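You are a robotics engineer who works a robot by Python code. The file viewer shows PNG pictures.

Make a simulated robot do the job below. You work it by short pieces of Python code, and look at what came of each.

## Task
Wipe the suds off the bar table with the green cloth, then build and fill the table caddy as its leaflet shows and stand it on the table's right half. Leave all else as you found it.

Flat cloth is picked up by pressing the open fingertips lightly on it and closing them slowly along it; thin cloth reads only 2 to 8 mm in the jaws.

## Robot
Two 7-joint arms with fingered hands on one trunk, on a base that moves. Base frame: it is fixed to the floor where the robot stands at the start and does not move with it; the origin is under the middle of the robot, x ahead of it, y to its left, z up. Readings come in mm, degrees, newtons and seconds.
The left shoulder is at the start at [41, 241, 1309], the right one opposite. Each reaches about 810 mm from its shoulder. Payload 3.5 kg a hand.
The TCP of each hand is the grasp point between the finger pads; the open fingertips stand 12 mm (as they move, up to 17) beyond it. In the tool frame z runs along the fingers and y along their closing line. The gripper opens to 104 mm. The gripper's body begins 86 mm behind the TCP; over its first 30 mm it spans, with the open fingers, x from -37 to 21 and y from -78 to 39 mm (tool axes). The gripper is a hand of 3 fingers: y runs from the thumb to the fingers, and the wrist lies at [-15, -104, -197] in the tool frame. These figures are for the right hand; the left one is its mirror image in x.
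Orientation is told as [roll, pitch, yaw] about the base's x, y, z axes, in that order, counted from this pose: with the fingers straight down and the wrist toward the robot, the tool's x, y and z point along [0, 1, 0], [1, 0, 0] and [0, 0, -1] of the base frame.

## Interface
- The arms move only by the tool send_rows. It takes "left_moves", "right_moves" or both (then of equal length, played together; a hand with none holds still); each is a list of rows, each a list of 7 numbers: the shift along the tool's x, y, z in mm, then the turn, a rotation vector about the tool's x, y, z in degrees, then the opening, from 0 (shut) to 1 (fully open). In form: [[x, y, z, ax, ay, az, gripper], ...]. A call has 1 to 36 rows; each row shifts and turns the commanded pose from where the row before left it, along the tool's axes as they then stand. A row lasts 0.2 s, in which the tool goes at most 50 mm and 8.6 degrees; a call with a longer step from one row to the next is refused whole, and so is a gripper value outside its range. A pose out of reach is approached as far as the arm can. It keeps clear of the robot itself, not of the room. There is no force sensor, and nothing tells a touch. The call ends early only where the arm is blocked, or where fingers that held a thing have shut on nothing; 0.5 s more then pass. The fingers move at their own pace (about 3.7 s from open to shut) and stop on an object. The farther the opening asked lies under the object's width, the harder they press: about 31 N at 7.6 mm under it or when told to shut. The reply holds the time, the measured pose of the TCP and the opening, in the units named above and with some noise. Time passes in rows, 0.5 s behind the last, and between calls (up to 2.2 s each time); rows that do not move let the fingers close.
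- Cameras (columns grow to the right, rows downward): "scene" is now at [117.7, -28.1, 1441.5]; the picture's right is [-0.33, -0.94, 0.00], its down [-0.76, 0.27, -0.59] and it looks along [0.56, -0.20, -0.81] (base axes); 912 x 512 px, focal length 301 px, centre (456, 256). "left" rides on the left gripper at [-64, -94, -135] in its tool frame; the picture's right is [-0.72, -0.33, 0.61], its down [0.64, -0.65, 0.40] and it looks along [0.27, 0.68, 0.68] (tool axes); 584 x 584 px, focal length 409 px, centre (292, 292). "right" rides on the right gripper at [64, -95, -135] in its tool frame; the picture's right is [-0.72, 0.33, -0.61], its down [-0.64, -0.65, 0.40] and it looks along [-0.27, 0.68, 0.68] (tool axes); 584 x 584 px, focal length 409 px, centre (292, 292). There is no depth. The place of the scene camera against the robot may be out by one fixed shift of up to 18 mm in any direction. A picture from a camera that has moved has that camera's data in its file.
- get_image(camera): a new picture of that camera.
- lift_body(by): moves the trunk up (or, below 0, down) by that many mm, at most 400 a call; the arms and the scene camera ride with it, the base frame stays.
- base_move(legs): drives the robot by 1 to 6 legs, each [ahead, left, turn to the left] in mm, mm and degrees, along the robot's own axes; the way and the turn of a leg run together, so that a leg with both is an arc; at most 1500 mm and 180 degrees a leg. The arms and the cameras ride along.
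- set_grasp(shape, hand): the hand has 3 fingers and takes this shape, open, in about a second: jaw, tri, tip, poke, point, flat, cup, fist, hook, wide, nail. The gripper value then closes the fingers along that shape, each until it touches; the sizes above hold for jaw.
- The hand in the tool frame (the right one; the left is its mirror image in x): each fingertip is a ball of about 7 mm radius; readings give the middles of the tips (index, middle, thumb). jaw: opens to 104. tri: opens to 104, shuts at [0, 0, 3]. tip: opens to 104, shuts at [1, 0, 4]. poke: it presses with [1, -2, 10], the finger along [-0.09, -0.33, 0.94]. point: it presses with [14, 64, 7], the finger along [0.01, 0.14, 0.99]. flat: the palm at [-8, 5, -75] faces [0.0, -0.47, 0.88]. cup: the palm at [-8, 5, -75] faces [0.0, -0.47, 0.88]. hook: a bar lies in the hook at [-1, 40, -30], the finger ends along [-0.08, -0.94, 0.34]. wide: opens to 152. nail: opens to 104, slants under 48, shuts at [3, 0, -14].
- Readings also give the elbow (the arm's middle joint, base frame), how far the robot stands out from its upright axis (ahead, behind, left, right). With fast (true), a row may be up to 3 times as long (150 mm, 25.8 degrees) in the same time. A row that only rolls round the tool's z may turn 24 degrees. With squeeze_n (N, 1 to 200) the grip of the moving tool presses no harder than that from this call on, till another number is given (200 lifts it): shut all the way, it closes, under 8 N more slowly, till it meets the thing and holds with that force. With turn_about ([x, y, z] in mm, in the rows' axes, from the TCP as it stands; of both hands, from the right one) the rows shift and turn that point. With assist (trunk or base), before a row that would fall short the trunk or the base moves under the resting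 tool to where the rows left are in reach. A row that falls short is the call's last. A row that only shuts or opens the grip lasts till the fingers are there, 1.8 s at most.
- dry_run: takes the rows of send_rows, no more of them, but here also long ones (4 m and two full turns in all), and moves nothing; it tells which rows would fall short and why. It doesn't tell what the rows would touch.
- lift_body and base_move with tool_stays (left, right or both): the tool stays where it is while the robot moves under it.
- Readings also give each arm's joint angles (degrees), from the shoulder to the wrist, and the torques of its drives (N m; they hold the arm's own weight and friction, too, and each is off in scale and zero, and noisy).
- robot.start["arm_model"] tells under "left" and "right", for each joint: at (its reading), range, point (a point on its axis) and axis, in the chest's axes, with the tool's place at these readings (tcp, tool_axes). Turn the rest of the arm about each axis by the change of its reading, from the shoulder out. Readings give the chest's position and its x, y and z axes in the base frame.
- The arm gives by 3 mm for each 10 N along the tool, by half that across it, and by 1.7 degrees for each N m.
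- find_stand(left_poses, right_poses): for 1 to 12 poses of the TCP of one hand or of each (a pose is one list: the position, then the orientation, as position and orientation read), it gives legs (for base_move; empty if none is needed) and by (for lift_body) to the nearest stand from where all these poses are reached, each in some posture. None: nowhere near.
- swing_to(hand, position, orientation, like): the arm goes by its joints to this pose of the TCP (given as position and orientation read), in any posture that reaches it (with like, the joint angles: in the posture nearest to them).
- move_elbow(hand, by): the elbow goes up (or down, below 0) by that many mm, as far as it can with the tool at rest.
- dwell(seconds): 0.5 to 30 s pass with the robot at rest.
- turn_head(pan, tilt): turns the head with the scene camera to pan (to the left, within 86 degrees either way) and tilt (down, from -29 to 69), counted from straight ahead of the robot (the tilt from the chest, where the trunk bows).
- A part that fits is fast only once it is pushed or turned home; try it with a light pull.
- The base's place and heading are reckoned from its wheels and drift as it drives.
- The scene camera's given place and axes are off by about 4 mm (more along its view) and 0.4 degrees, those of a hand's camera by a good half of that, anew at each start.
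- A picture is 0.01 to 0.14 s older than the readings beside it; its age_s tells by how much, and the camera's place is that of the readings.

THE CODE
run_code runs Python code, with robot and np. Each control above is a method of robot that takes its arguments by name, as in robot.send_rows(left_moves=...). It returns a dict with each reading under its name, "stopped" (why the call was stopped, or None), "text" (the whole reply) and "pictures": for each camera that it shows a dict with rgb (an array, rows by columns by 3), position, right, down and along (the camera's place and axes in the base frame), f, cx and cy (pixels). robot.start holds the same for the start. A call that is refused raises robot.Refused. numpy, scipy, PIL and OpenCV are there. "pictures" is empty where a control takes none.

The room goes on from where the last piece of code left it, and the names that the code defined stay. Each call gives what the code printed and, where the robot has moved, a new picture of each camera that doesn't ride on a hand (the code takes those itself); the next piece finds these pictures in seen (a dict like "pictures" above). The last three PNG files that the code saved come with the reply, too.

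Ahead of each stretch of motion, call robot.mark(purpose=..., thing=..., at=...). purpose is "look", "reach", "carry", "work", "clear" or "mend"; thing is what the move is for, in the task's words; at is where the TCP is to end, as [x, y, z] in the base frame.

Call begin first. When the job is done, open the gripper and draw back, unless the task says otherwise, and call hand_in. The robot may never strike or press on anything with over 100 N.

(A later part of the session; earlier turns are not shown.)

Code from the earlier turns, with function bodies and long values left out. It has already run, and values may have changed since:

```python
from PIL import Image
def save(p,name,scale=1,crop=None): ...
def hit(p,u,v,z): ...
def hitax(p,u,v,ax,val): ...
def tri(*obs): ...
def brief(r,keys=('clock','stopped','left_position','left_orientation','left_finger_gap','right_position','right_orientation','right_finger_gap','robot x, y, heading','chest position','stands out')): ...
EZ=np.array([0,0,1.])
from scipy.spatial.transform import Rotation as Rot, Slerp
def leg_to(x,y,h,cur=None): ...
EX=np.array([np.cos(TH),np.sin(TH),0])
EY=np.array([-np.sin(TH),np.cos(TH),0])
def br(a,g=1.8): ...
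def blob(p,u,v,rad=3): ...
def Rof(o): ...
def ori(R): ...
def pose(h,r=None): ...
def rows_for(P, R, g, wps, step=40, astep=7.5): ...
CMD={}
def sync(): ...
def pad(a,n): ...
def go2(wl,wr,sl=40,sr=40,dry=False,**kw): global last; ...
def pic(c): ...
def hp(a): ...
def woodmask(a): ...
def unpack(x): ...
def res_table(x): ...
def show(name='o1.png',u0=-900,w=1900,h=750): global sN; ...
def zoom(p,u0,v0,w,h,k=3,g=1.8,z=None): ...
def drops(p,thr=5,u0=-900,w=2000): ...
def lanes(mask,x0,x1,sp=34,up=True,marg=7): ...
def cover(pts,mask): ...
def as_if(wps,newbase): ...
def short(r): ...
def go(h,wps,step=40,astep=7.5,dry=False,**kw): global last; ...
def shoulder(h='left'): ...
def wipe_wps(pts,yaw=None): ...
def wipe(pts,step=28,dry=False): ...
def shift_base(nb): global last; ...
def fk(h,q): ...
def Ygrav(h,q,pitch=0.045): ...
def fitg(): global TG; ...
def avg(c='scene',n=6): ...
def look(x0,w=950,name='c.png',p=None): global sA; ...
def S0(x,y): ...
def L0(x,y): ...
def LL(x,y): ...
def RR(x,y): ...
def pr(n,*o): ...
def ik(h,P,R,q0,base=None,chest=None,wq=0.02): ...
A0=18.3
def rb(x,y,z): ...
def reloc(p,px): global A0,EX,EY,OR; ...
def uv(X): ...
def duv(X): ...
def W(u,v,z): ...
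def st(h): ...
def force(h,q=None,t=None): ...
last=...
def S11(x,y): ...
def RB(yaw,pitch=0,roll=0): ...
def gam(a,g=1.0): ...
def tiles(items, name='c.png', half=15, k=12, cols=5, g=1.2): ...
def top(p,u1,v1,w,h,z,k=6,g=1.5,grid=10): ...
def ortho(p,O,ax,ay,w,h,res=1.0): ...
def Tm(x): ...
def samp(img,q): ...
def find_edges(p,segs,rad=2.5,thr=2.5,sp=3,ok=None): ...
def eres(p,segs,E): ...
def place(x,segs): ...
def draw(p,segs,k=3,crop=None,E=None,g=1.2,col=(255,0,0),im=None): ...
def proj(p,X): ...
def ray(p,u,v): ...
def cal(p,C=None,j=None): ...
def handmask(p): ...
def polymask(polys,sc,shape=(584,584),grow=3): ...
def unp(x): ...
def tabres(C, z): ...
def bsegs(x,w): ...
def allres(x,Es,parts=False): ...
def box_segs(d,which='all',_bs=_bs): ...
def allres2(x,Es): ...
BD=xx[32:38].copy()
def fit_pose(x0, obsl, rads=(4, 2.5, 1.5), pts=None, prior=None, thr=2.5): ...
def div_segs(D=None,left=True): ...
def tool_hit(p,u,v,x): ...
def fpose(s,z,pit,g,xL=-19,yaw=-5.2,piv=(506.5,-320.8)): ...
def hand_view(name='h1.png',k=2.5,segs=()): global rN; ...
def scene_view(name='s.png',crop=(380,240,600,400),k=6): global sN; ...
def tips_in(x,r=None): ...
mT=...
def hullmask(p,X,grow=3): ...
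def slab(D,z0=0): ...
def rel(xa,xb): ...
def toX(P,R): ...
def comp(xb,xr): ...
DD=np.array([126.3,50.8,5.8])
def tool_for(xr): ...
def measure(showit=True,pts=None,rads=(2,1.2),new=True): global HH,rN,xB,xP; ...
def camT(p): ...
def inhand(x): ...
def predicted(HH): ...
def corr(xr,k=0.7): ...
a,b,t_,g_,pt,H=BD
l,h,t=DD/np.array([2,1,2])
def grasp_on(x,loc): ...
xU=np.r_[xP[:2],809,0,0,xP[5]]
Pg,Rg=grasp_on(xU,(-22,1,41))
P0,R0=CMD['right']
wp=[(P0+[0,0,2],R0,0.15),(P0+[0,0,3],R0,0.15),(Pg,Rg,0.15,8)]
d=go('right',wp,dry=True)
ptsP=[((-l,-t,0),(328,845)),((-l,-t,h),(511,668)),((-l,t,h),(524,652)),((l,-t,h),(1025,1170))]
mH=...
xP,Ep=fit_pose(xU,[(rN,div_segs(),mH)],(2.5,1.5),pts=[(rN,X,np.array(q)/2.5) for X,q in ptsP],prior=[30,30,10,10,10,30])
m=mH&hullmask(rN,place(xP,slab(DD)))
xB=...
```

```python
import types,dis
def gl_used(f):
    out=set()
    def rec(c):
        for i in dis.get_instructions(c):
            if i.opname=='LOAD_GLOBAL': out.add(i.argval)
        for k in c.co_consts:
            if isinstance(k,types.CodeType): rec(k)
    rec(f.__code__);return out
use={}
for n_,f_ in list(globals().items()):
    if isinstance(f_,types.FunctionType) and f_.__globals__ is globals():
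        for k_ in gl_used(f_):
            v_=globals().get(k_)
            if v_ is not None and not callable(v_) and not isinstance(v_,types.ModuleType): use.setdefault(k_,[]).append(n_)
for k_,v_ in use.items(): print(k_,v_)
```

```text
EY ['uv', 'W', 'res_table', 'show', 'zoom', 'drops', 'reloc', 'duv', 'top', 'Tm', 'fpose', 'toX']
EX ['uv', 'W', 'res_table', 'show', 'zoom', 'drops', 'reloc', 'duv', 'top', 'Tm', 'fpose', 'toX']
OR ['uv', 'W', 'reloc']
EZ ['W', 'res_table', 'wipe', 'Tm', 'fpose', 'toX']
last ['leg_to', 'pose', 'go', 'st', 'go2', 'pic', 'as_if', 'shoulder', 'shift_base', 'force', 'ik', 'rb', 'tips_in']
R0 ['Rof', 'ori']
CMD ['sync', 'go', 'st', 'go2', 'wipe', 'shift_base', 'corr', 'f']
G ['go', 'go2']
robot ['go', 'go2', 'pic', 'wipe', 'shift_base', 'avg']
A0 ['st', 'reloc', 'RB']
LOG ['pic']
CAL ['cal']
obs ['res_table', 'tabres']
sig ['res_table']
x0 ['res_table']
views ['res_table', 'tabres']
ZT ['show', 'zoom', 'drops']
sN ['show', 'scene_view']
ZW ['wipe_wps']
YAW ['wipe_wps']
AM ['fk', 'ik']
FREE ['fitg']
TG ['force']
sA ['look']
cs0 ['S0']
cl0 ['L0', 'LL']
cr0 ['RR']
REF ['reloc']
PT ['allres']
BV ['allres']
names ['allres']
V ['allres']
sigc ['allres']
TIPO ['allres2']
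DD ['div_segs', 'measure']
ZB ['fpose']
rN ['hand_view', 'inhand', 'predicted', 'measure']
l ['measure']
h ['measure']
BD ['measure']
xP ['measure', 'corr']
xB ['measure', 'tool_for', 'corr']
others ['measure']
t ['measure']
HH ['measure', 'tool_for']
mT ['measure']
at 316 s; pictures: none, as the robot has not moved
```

```python
R0=np.array([[0,1,0],[1,0,0],[0,0,-1.]]).T
_CONST={k:np.array(globals()[k],float).copy() for k in ['R0','EX','EY','EZ','OR','A0','TG']}
def sane():
    for k,v in _CONST.items(): assert np.array_equal(np.array(globals()[k],float),v),k
def ang(Ra,Rb): return float(np.degrees(np.linalg.norm(Rot.from_matrix(Ra.T@Rb).as_rotvec())))
def sgo(hand,wps,maxd,maxa,tilt=12,zmin=835,**kw):
    sane();Pm,Rm=pose(hand);assert np.linalg.norm(Pm-CMD[hand][0])<10 and ang(Rm,CMD[hand][1])<5,'CMD off'
    for w in wps:
        assert np.linalg.norm(np.array(w[0])-Pm)<=maxd,('far',np.linalg.norm(np.array(w[0])-Pm))
        assert w[0][2]>=zmin,('low',w[0][2])
        if w[1] is not None:
            assert ang(w[1],Rm)<=maxa,('turn',ang(w[1],Rm))
            assert np.degrees(np.arccos(np.clip(-w[1][2,2],-1,1)))<=tilt,('tilt',w[1][2,2])
    return go(hand,wps,**kw)
st('right');tips_in(xP);print(OR,EX,EY,A0)
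```

```text
right t 315.8 uv [ 468.7 -384.2  848.4] ori [ -1.    0.6 143. ] err [ 1.2  1.5 -1.6] [ 0.4 -1.1  0.3] gap 13.9 F [ 0.2 -0.5  2. ] elbow [ 328.7 -575.7 1124.4] 
   q [33.5, 33.7, -48.1, 73.5, 80.7, -89.1, -111.6] tau [8.45, 3.93, 3.85, 2.85, 0.57, -0.19, 0.03] tips [[6.3, 13.9, 3.9], [-11.0, 15.3, 3.2], [1.3, -16.2, 3.0]]
   tips in plate frame [[-17.8, 8.4, 40.3], [-0.7, 10.5, 42.2], [-10.8, -20.2, 32.1]]
[ 29.9 -79.1   0. ] [1.  0.3 0. ] [-0.3  1.   0. ] 15.007370552149547
at 316 s; pictures: none, as the robot has not moved
```

```python
xU=np.r_[xP[:2],808.3,0,0,xP[5]]
Pg,Rg=grasp_on(xU,(-23,1.5,38.5));print(uv(Pg))
robot.mark(purpose='mend',thing='cross divider',at=Pg.tolist())
ok=sgo('right',[(Pg,Rg,0.15,5),(Pg,Rg,0.15),(Pg,Rg,0.0)],25,8,squeeze_n=12)
st('right');hand_view('h1.png',2.5,list(place(xU,div_segs())))
```

```text
[ 465.  -397.6  846.8]
right t 318.1 uv [ 465.3 -395.7  844.8] ori [ -1.    0.7 139.4] err [ 0.3  1.8 -2. ] [ 0.3 -1.2  0.2] gap 0.2 F [ 0.4 -0.6  2. ] elbow [ 320.4 -587.2 1127.8] 
   q [31.4, 35.9, -46.6, 75.0, 81.4, -87.2, -110.0] tau [8.5, 3.53, 3.58, 2.58, 0.54, -0.25, 0.06] tips [[7.0, 6.3, 5.3], [-11.1, 8.4, 4.8], [0.0, -8.6, 2.7]]
at 318 s; pictures: scene, h1.png
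```

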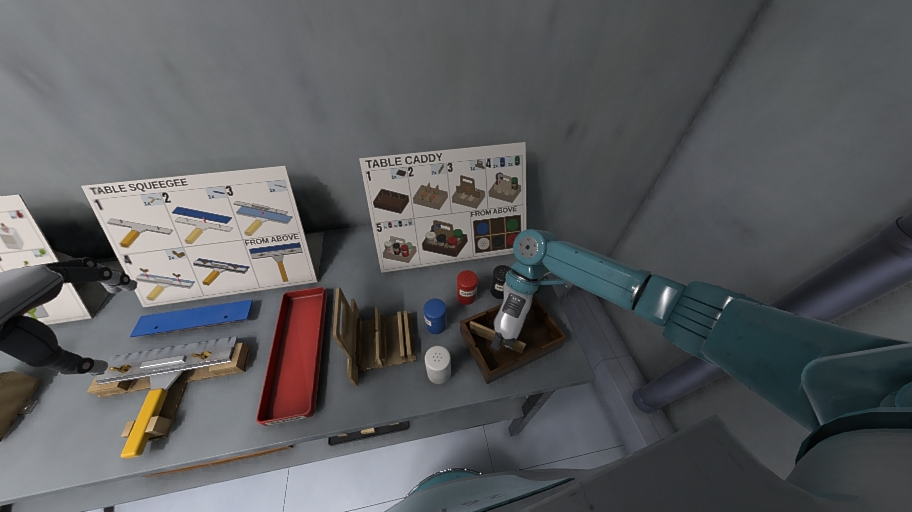

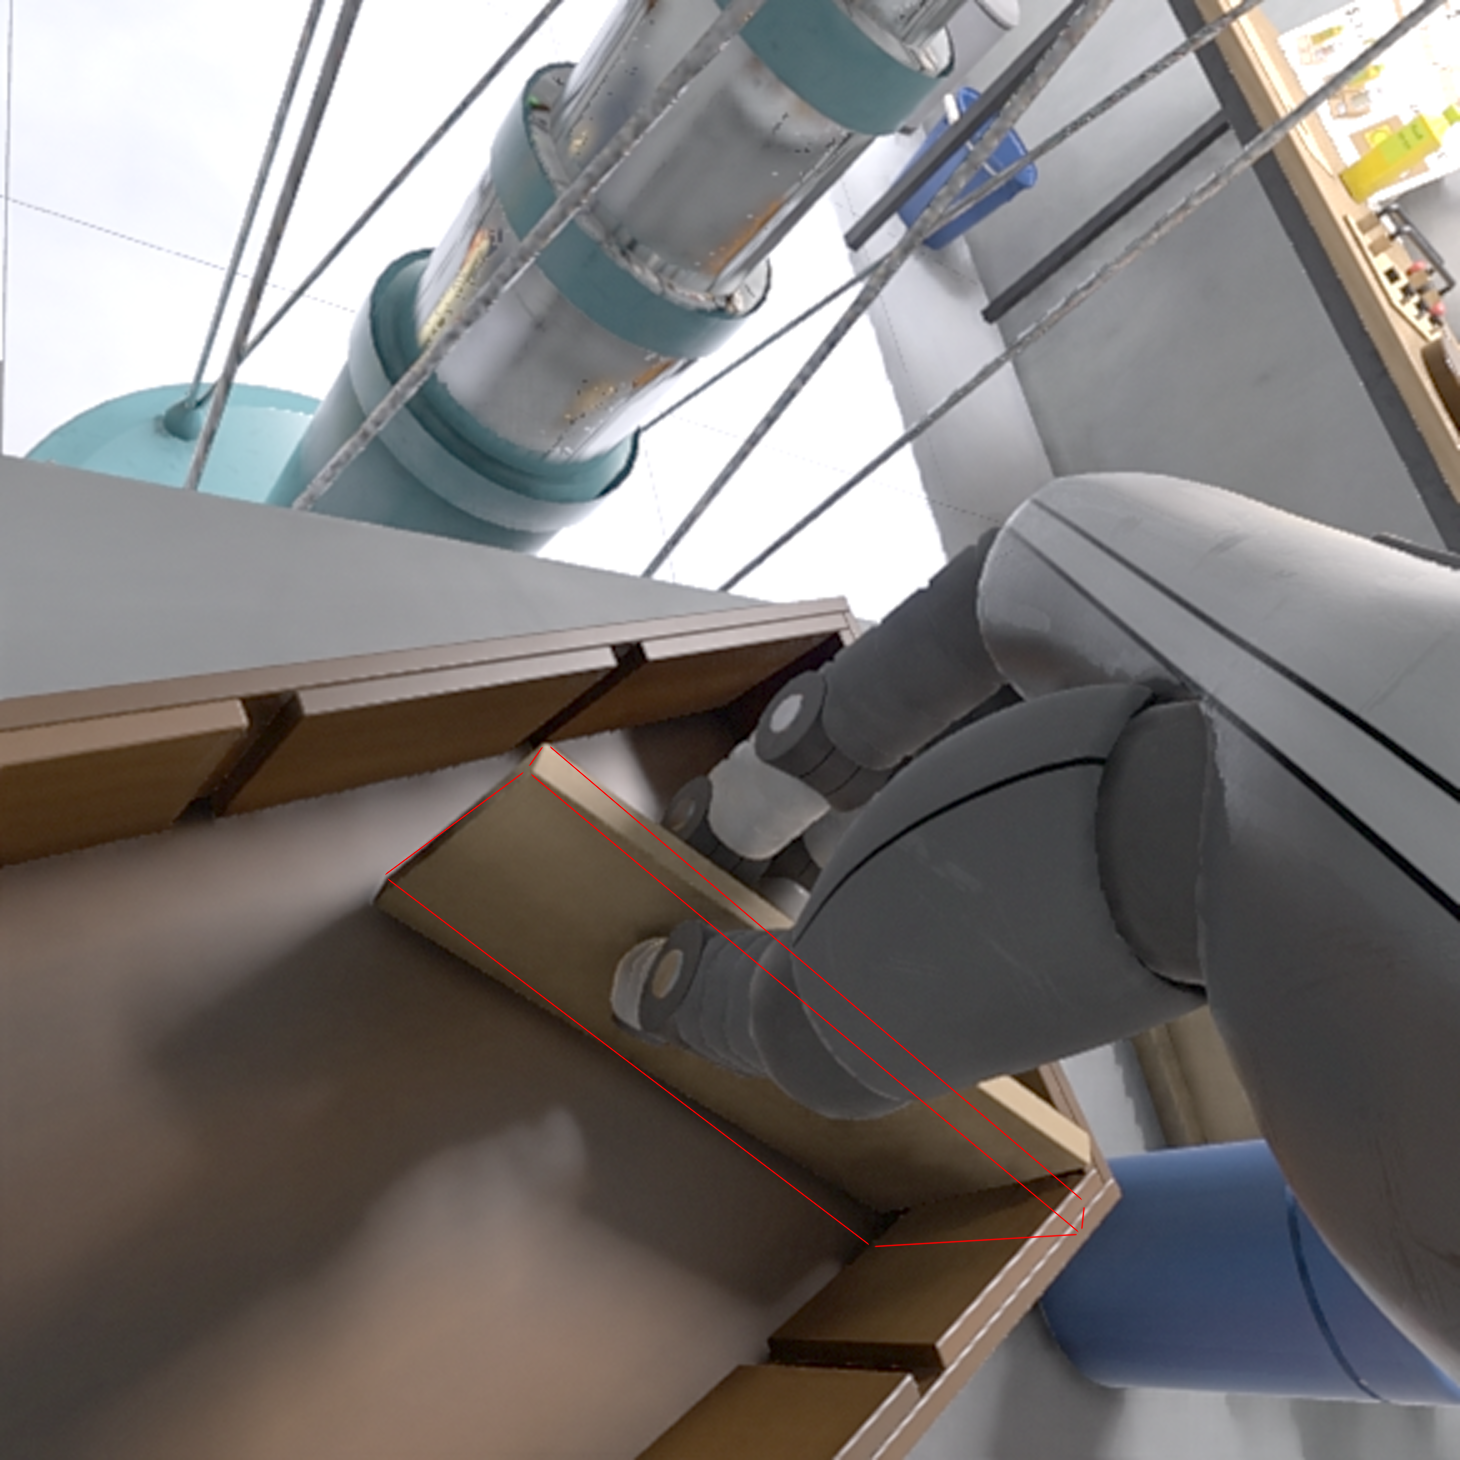

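```python
ptsP=[((-l,-t,0),(378,903)),((-l,-t,h),(534,771)),((-l,t,h),(545,742)),((l,-t,h),(1085,1166)),((l,t,h),(1088,1138))]
xP,Ep=fit_pose(xU,[(rN,div_segs(),mT)],(2.5,1.5),pts=[(rN,X,np.array(q)/2.5) for X,q in ptsP],prior=[30,30,10,10,10,30])
HH=inhand(xP);others=[]
def measure(pts=None,rads=(2.5,1.5),new=True,crop=(110,250,470,530),name='c.png'):
    global xP,xB,HH,rN
    sane();l,h,t=DD/np.array([2,1,2])
    if new: rN=avg('right',3)
    x0=predicted(HH);sg=div_segs()+[[(-l,t,1),(-l,t,h-1)]];dz=-rel(x0,xB)[2]
    if dz>0 and abs(rel(x0,xB)[5])<5: sg[1]=[(-l+10+dz*.2,-t,0),(l-8,-t,0)];sg[2]=[(-l,-t,dz+3),(-l,-t,h-1)];sg[3]=[(l,-t,dz+3),(l,-t,h-1)];sg[-1]=[(-l,t,dz+3),(-l,t,h-1)]
    xp,Ep=fit_pose(x0,[(rN,sg,mT)],rads,prior=[3,3,3,3,3,3],pts=[(rN,X,q) for X,q in pts] if pts else None)
    m=mT&hullmask(rN,place(xp,slab(DD)))
    for o in others: m&=hullmask(rN,place(comp(xB,o),slab(DD)))
    xb,Eb=fit_pose(np.r_[xB[:2],849.5,0,0,xB[5]],[(rN,box_segs(BD),m)],(4,2.5,1.5),prior=[3,3,1,.15,.15,1])
    Image.fromarray(draw(cal(rN),place(xp,sg),5,crop,np.vstack([Ep[0],Eb[0]]),1.5)).save(name)
    print('plate change vs prediction',(xp-x0).round(1).tolist(),'box change',(xb-xB).round(1).tolist())
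    assert len(Ep[0])>45 and len(Eb[0])>60,'few edges'
    xP,xB=xp,xb;HH=inhand(xP);r=rel(xP,xB);print('rel',r.round(2).tolist());tips_in(xP)
    return r
r_=measure(new=False)
Pt,Rt=corr([0,30.8,8,0,0,0]);print(uv(Pt),ori(Rt)-[0,0,A0],ang(Rt,CMD['right'][1]))
```

```text
fit [480.91, -380.85, 809.33, -6.24, 0.4, 55.17] n [96] med 0.17 sd [0.04, 0.17, 0.21, 0.1, 0.11, 0.08]
fit [480.96, -380.3, 808.73, -6.42, 0.08, 54.97] n [120] med 0.23 sd [0.04, 0.15, 0.2, 0.1, 0.1, 0.07]
fit [483.03, -416.18, 850.13, -0.1, -0.02, 14.4] n [190] med 0.15 sd [0.04, 0.05, 0.07, 0.06, 0.05, 0.03]
plate change vs prediction [0.1, 0.6, -0.6, -0.2, -0.3, -0.2] box change [-0.4, 0.2, 0.7, 0.0, -0.0, -0.0]
rel [6.91, 35.33, -41.34, -6.34, 0.03, 40.58]
   tips in plate frame [[-27.9, 7.4, 31.6], [-9.7, 7.6, 32.4], [-22.5, -8.3, 32.7]]
[ 453.9 -392.2  894.9] [-0.2 -5.8 98.7] 40.85648171086774
at 318 s; pictures: c.png
```

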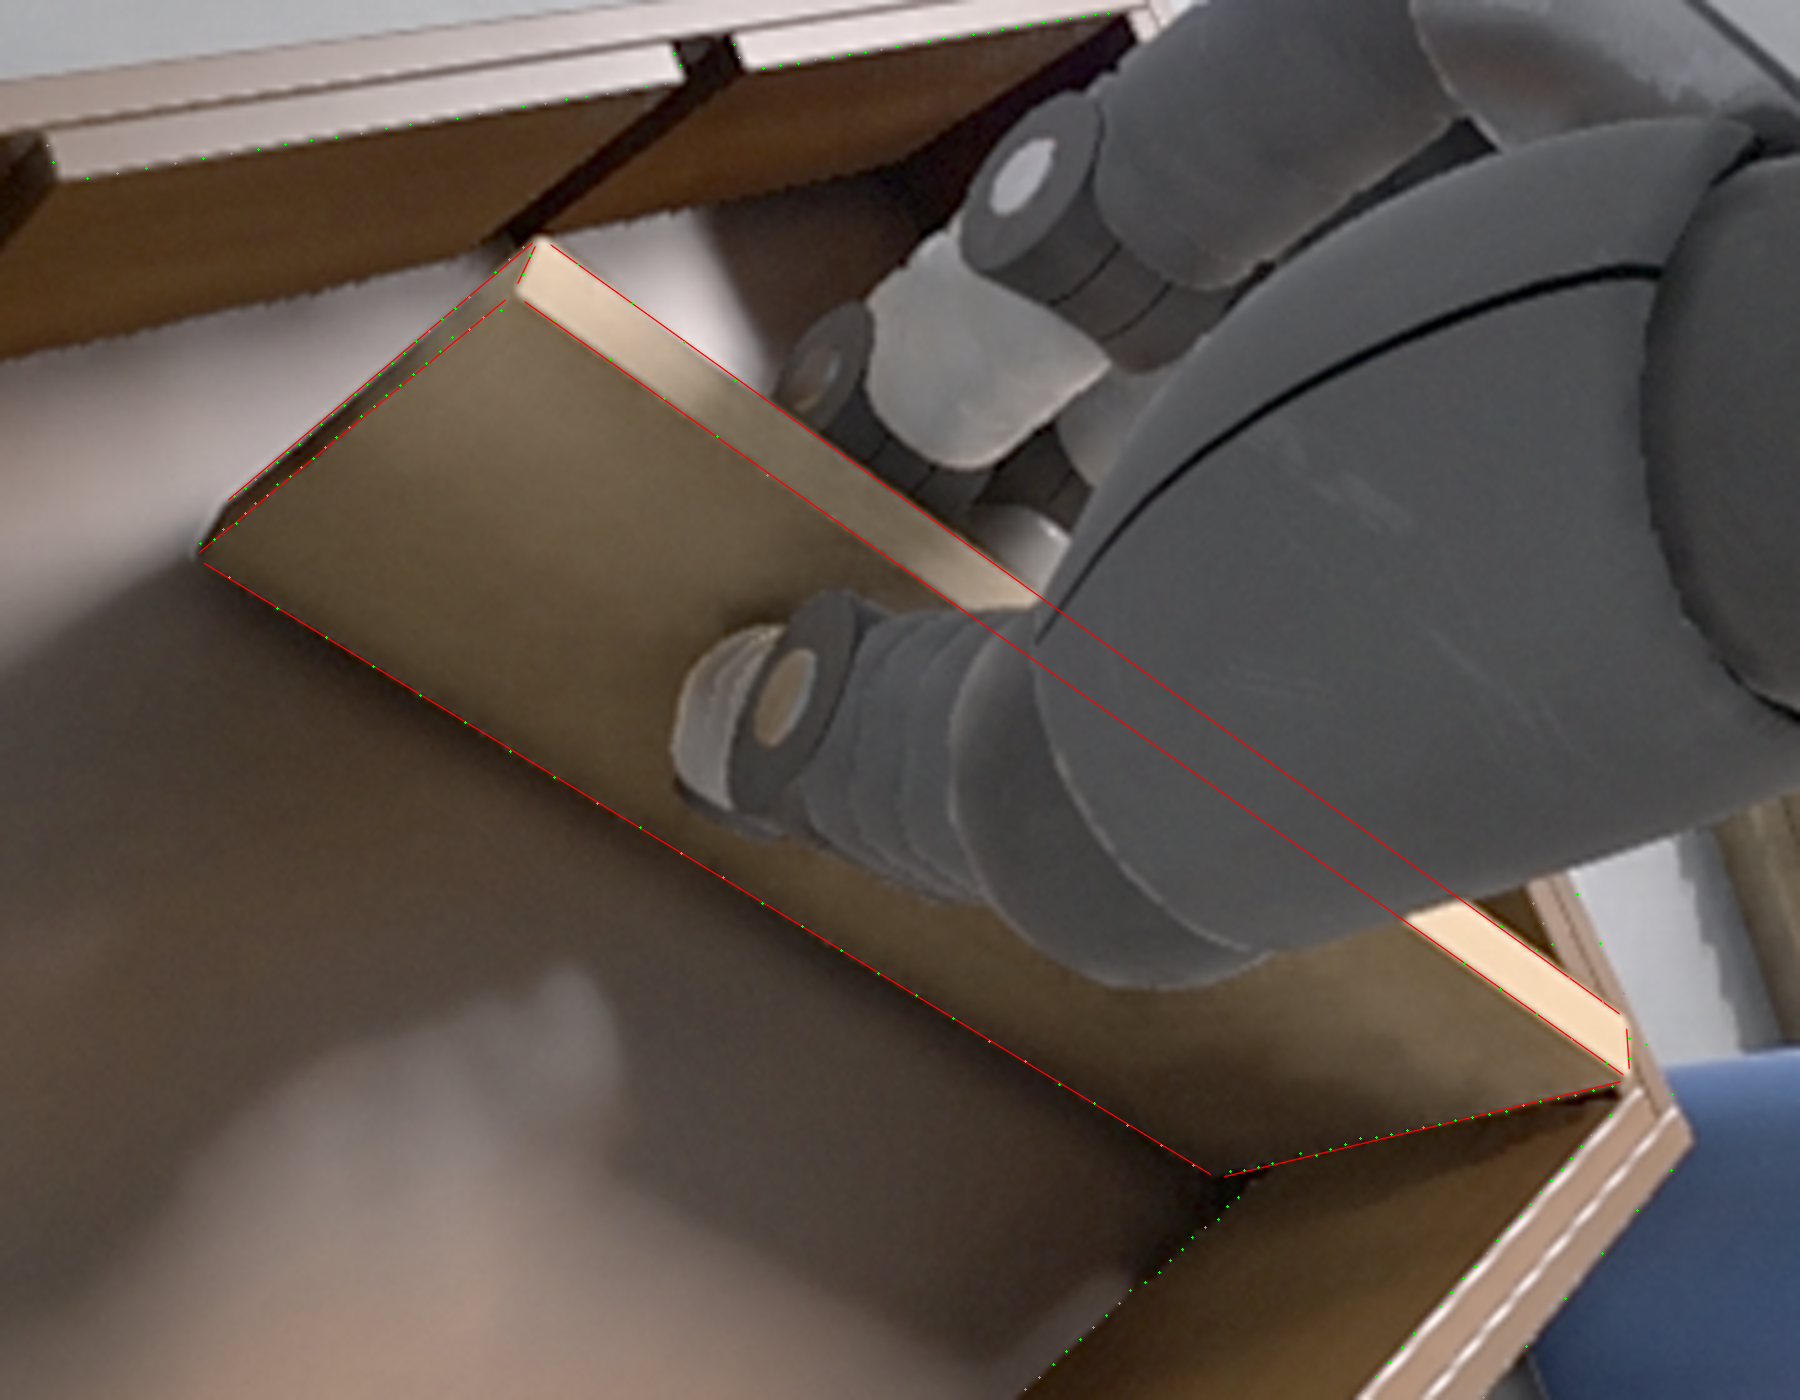

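```python
robot.mark(purpose='carry',thing='cross divider',at=(Pt-[0,0,49]).tolist())
Pc,Rc=CMD['right']
ok=sgo('right',[(Pc+[0,0,12],Rc,0,6),(Pc+[0,0,49],Rc,0,13),(Pt,Rt,0,10)],60,45,astep=6,squeeze_n=12)
st('right');r_=measure()
```

```text
right t 321.0 uv [ 455.9 -392.   893.3] ori [-1.5 -6.  99.2] err [ 2.   0.2 -1.6] [ 0.4 -1.3  0.3] gap 0.2 F [ 0.3 -0.7  1.4] elbow [ 248.3 -655.1 1135.1] 
   q [12.6, 47.6, -30.3, 97.3, 87.6, -65.8, -76.2] tau [5.84, 5.97, 3.84, 3.24, 0.7, 0.07, 0.09] tips [[4.8, 6.0, 4.3], [-12.2, 8.3, 4.0], [-0.2, -7.9, 2.9]]
fit [478.33, -385.49, 856.02, -0.11, -0.69, 13.29] n [82] med 0.24 sd [0.1, 0.35, 0.53, 0.23, 0.12, 0.14]
fit [484.33, -415.25, 849.64, 0.05, -0.04, 14.39] n [156] med 0.11 sd [0.04, 0.07, 0.12, 0.07, 0.05, 0.03]
plate change vs prediction [0.5, -0.2, -0.2, -0.3, 0.2, -1.4] box change [1.3, 0.9, -0.5, 0.1, -0.0, -0.0]
rel [1.58, 30.32, 6.36, -0.15, -0.66, -1.09]
   tips in plate frame [[-27.1, 5.5, 33.8], [-10.0, 6.5, 34.6], [-23.1, -8.8, 33.8]]
at 321 s; pictures: scene, c.png
```

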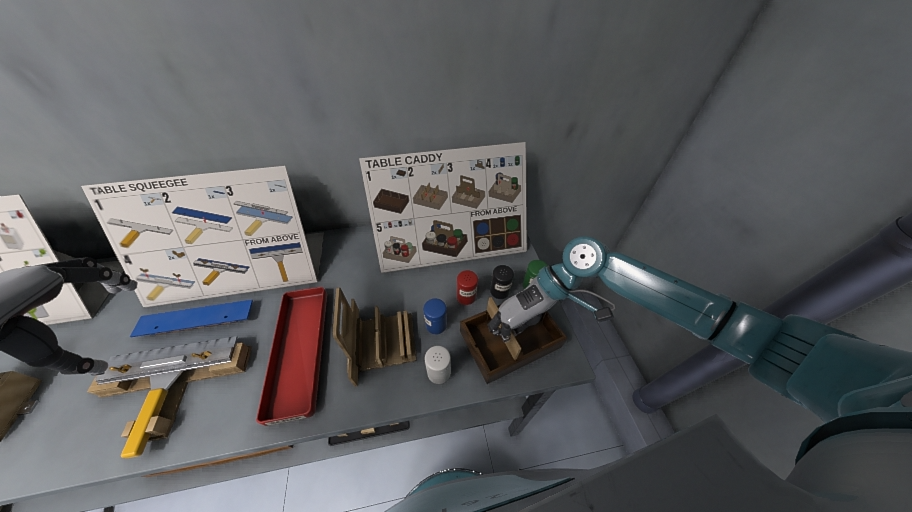

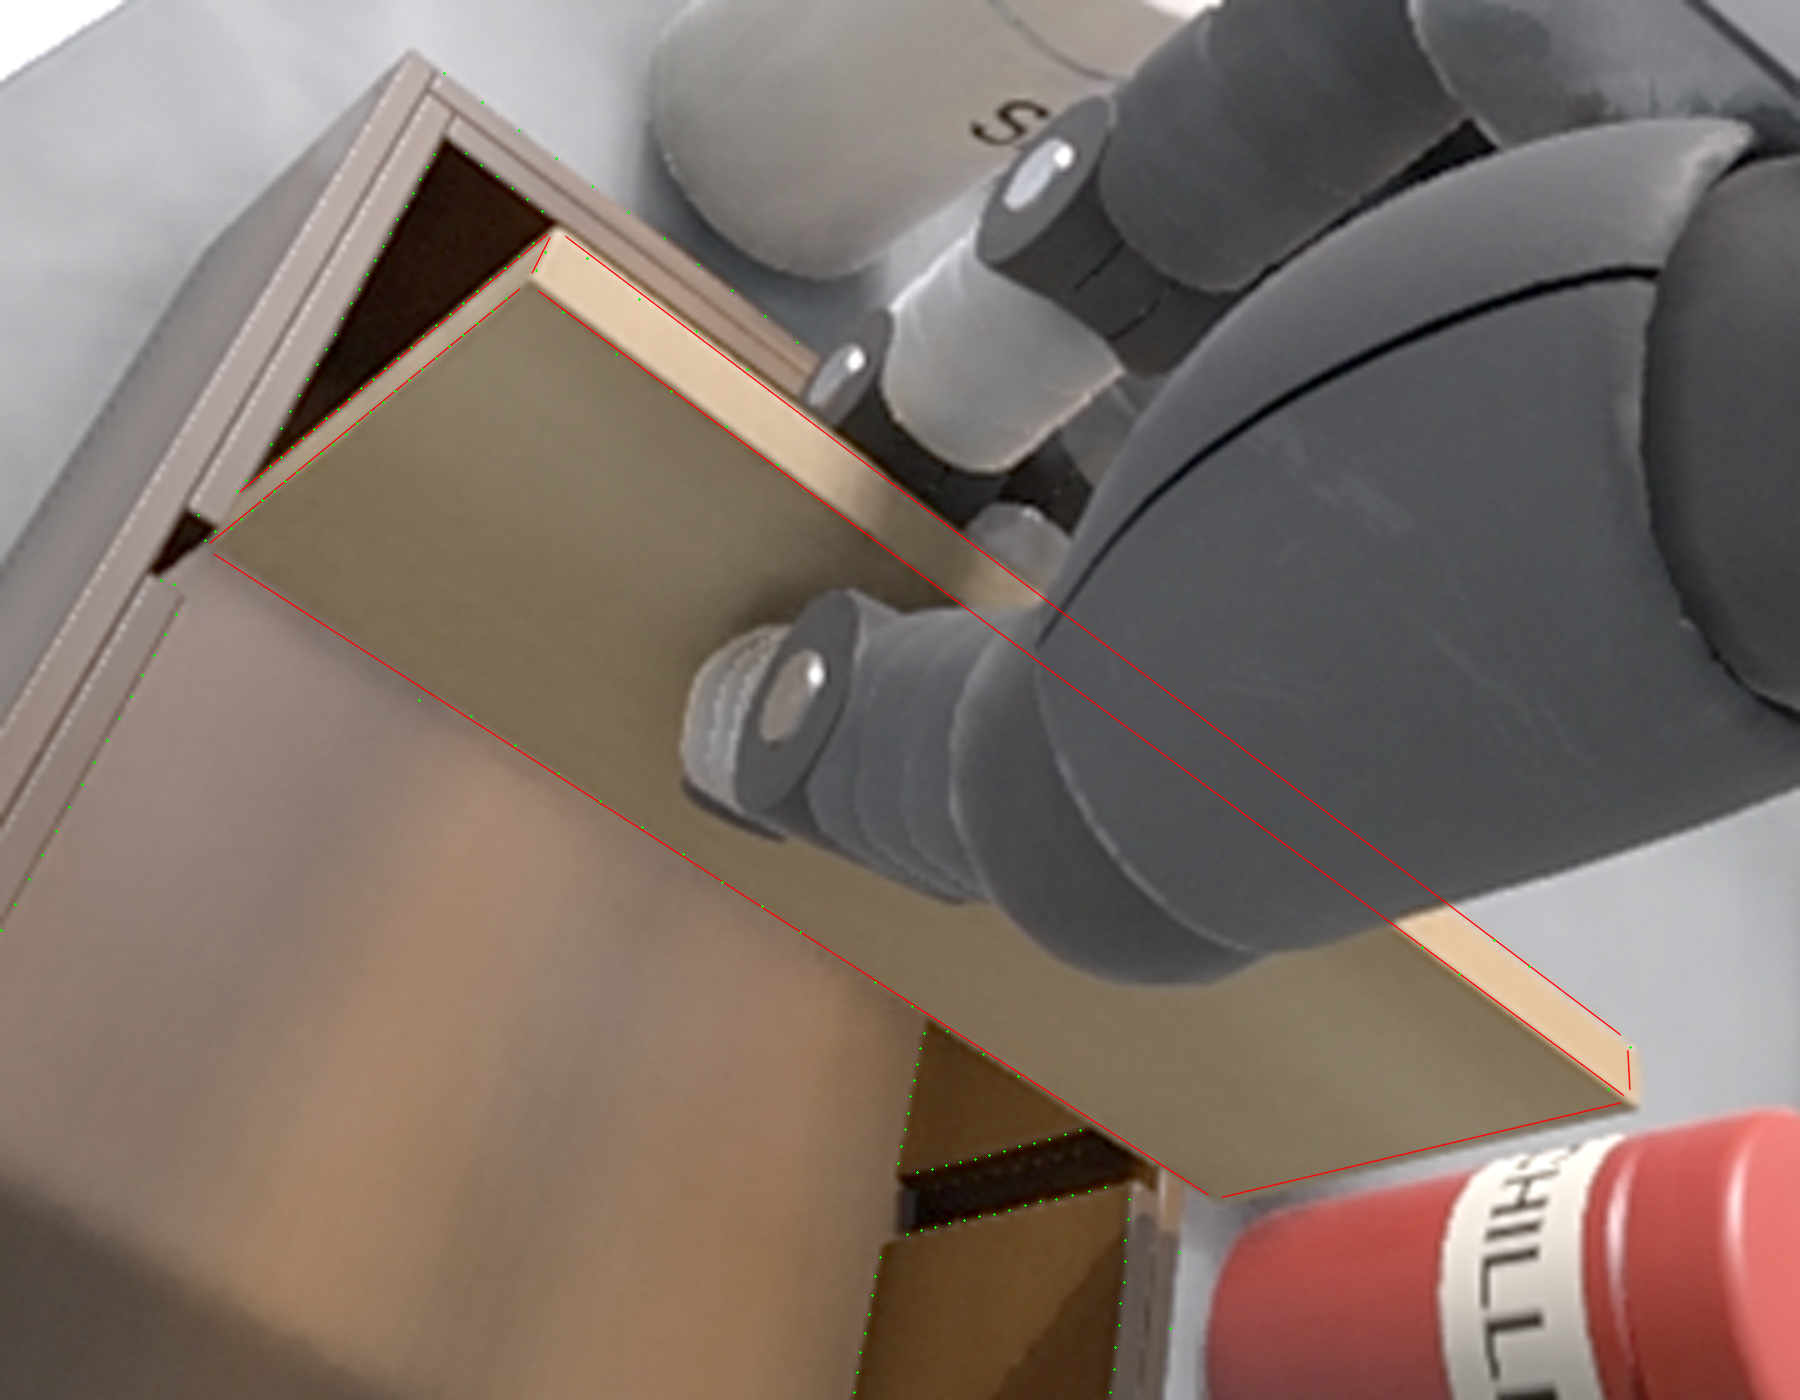

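```python
def cp(x,y,crop=(110,250),k=5): return np.array([x,y])/k+crop
r_=measure(new=False,pts=[((l,-t,h),cp(1638,1106)),((l,t,h),cp(1638,1050)),((-l,-t,0),cp(208,547)),((-l,-t,h),cp(530,283)),((-l,t,h),cp(555,228))],rads=(2,1.2))
r_=measure(rads=(2,1.2))
```

```text
fit [478.46, -385.88, 856.74, 0.06, -0.79, 12.87] n [120] med 0.15 sd [0.08, 0.13, 0.16, 0.09, 0.08, 0.07]
fit [484.34, -415.25, 849.63, 0.05, -0.04, 14.39] n [154] med 0.11 sd [0.04, 0.07, 0.12, 0.07, 0.05, 0.03]
plate change vs prediction [0.1, -0.4, 0.7, 0.2, -0.1, -0.4] box change [0.0, -0.0, -0.0, 0.0, 0.0, -0.0]
rel [1.61, 29.91, 7.08, 0.01, -0.76, -1.52]
   tips in plate frame [[-27.1, 5.8, 33.2], [-10.0, 6.9, 33.9], [-23.1, -8.4, 33.2]]
fit [478.44, -385.92, 856.79, 0.08, -0.78, 12.89] n [120] med 0.14 sd [0.08, 0.13, 0.16, 0.09, 0.08, 0.07]
fit [484.34, -415.25, 849.63, 0.05, -0.04, 14.39] n [154] med 0.11 sd [0.04, 0.07, 0.12, 0.07, 0.05, 0.03]
plate change vs prediction [-0.0, -0.0, 0.1, 0.0, 0.0, 0.0] box change [-0.0, 0.0, -0.0, 0.0, -0.0, -0.0]
rel [1.58, 29.88, 7.14, 0.03, -0.74, -1.5]
   tips in plate frame [[-27.1, 5.9, 33.1], [-10.0, 7.0, 33.8], [-23.1, -8.4, 33.1]]
at 321 s; pictures: c.png
```

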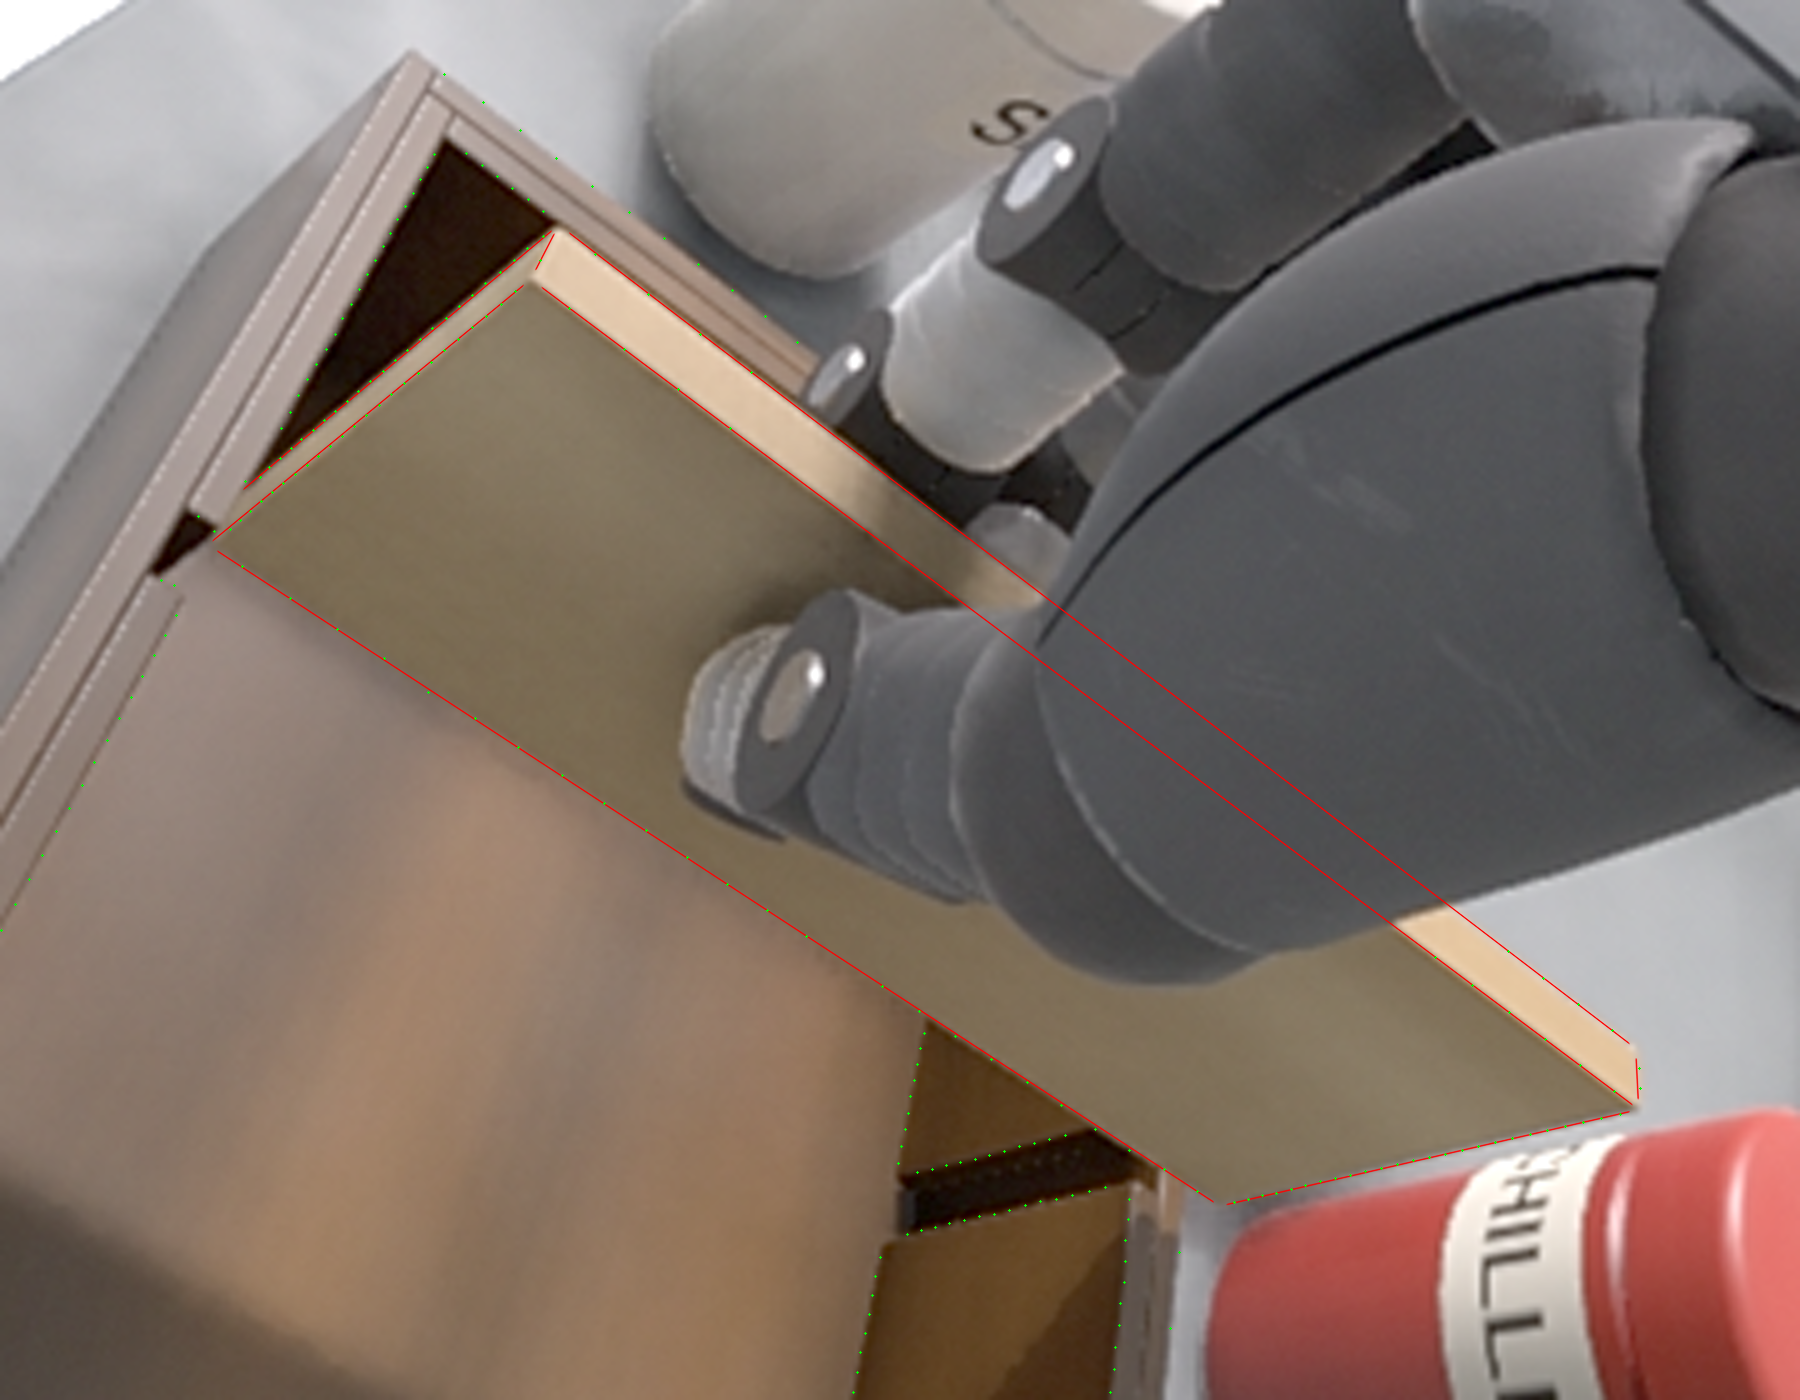

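```python
Bm=np.stack([EX,EY,EZ],1)
CMD['right']=(CMD['right'][0]+Bm@[0.6,0.9,-1.8],Rot.from_rotvec(np.radians(Bm@[0.37,-1.2,0.27])).as_matrix()@CMD['right'][1])
def servo(xrs,k=0.7,maxd=15,maxa=5,step=4,**kw):
    wps=[(*corr(x[:6],k),0,x[6] if len(x)>6 else step) for x in xrs]
    ok=sgo('right',wps,maxd,maxa,**kw);st('right');return ok
servo([[-1.2,30.8,3.6,0,2,0]]);r_=measure()
```

```text
right t 321.6 uv [ 453.6 -392.7  888.3] ori [  1.4  -5.7 100.4] err [-0.9 -1.  -2.5] [-0.1  0.1  0. ] gap 0.2 F [ 0.3 -0.6  0.9] elbow [ 259.1 -648.  1130.7] 
   q [15.1, 46.3, -31.8, 94.5, 88.3, -69.2, -76.4] tau [6.68, 5.5, 3.96, 2.88, 0.78, 0.01, 0.03] tips [[4.8, 6.0, 4.3], [-12.2, 8.3, 4.0], [-0.2, -7.9, 2.9]]
fit [475.23, -385.4, 851.95, -0.07, 2.04, 14.26] n [120] med 0.15 sd [0.07, 0.13, 0.17, 0.09, 0.08, 0.08]
fit [484.11, -414.83, 849.54, 0.11, -0.02, 14.43] n [157] med 0.1 sd [0.03, 0.07, 0.12, 0.08, 0.05, 0.03]
plate change vs prediction [0.1, 0.2, -0.2, -0.1, -0.1, -0.1] box change [-0.2, 0.4, -0.1, 0.1, 0.0, 0.0]
rel [-1.26, 30.73, 2.35, -0.18, 2.06, -0.18]
   tips in plate frame [[-28.4, 4.9, 31.8], [-11.3, 6.1, 32.5], [-24.3, -9.3, 31.8]]
at 322 s; pictures: scene, c.png
```

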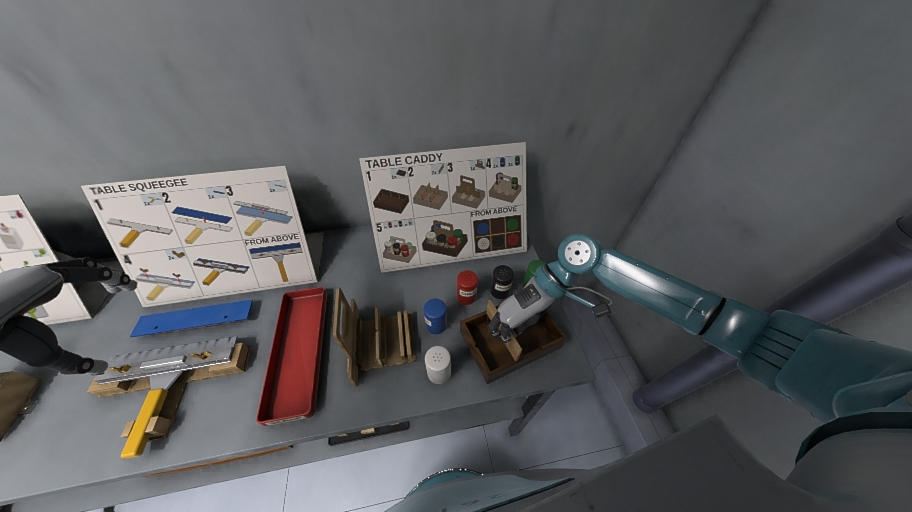

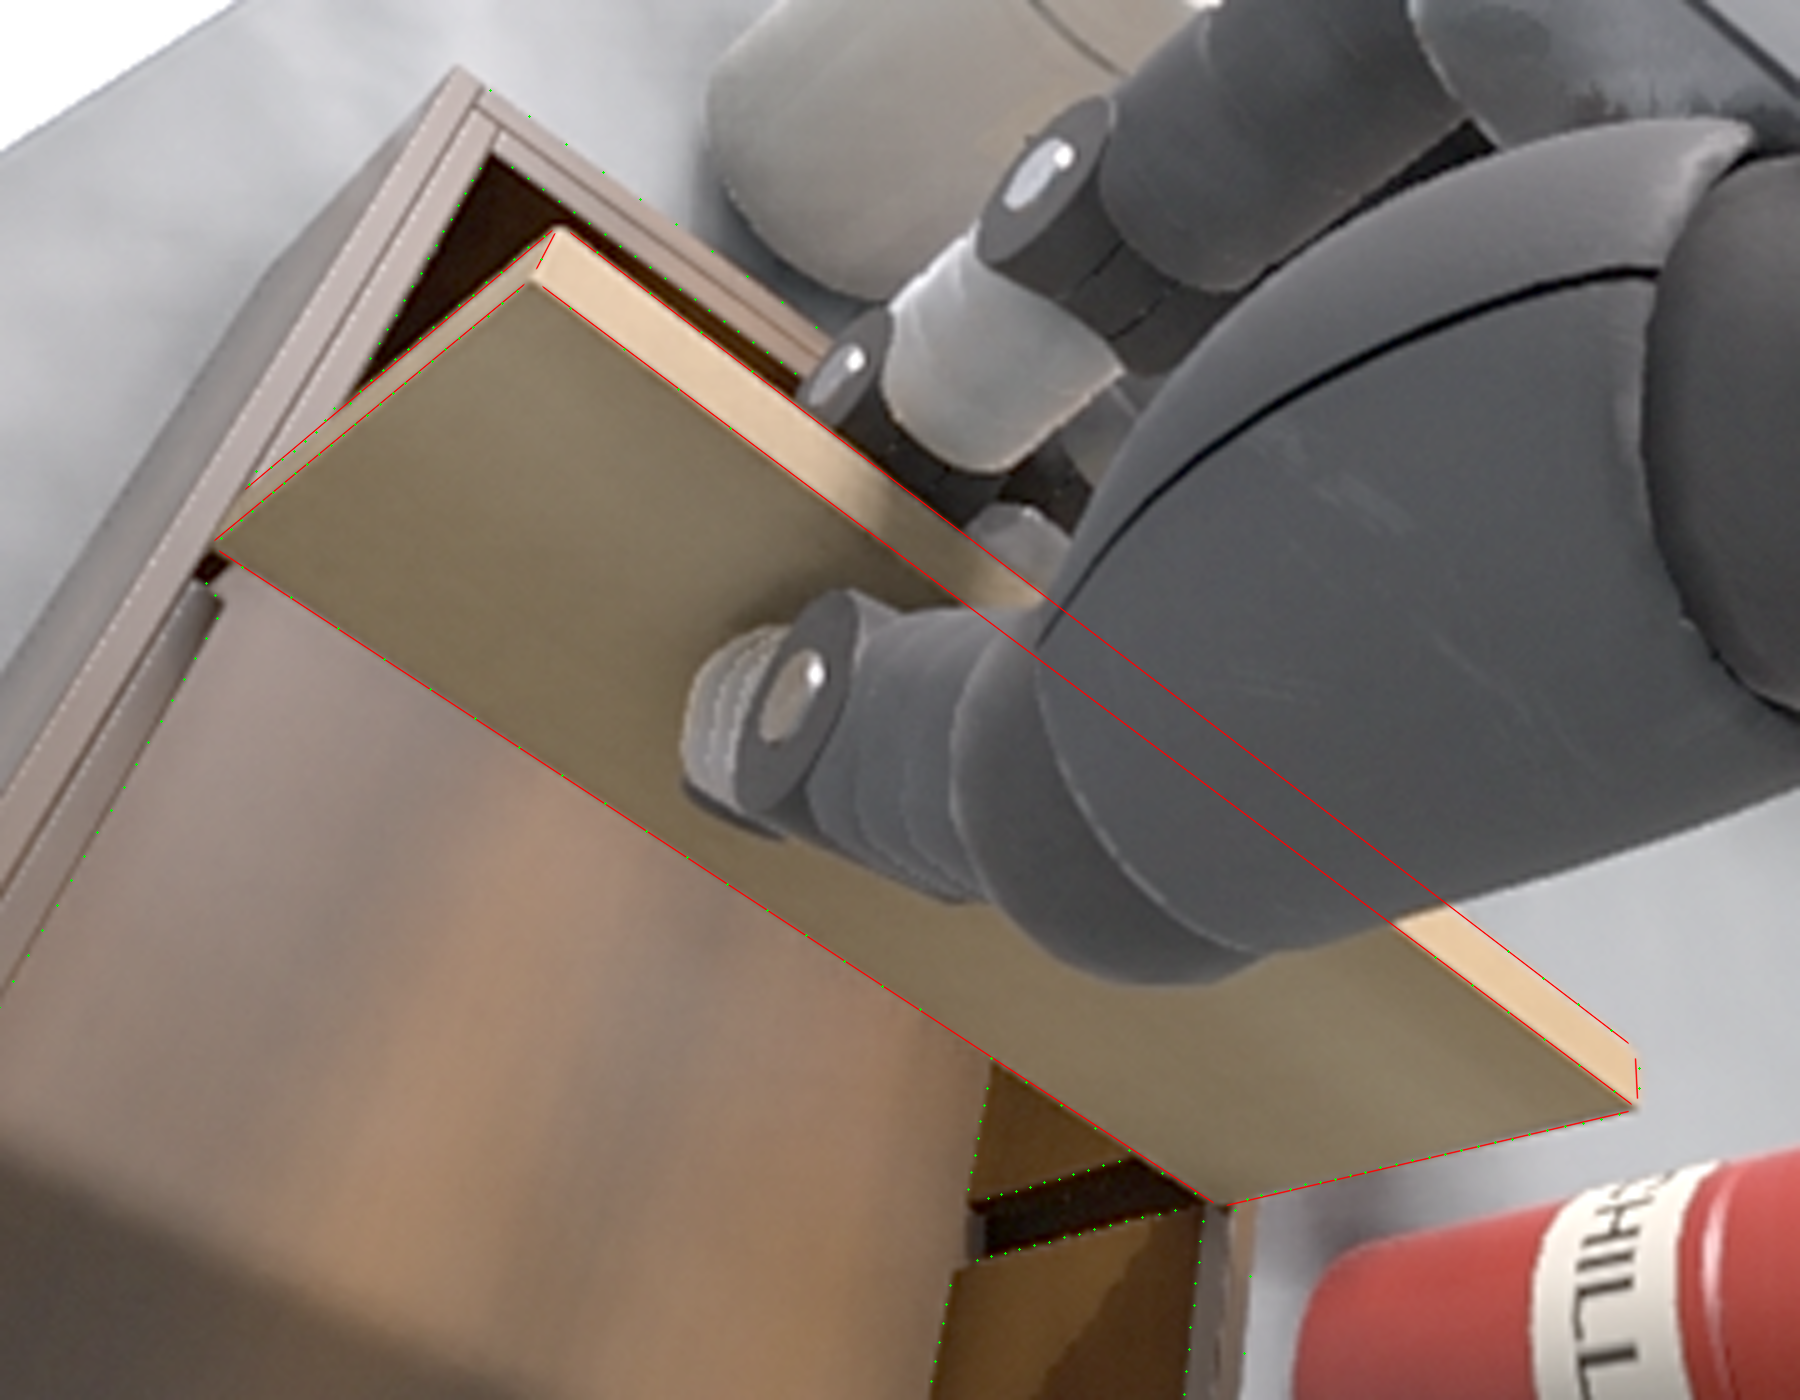

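```python
servo([[-0.9,30.85,-0.3,0,2,0,3],[0.7,30.8,-1.0,0,1.8,0,1],[0.3,30.8,-8,0,0,0,2.5]],k=0);r_=measure()
```

```text
right t 323.5 uv [ 454.  -391.2  877.8] ori [ -0.6  -6.2 100.7] err [-0.7  0.5 -1.8] [ 0.1  0.2 -0.1] gap 0.2 F [ 0.3 -0.  -0.6] elbow [ 252.9 -645.6 1125. ] 
   q [13.7, 45.7, -31.6, 93.5, 87.9, -67.0, -79.4] tau [6.26, 6.22, 4.32, 3.69, 0.87, 0.02, 0.13] tips [[4.8, 6.0, 4.3], [-12.2, 8.3, 4.0], [-0.2, -7.9, 2.9]]
fit [476.7, -385.19, 841.31, -1.73, 0.18, 14.42] n [111] med 0.13 sd [0.1, 0.15, 0.19, 0.1, 0.1, 0.09]
fit [483.92, -415.39, 849.09, 0.14, -0.03, 14.23] n [146] med 0.12 sd [0.04, 0.07, 0.12, 0.08, 0.05, 0.03]
plate change vs prediction [0.2, -1.1, 0.0, -1.9, 0.1, 0.2] box change [-0.2, -0.6, -0.5, 0.0, -0.0, -0.2]
rel [0.42, 31.03, -7.86, -1.86, 0.21, 0.19]
   tips in plate frame [[-28.0, 5.5, 32.9], [-10.9, 6.6, 33.7], [-23.9, -8.7, 32.4]]
at 324 s; pictures: scene, c.png
```

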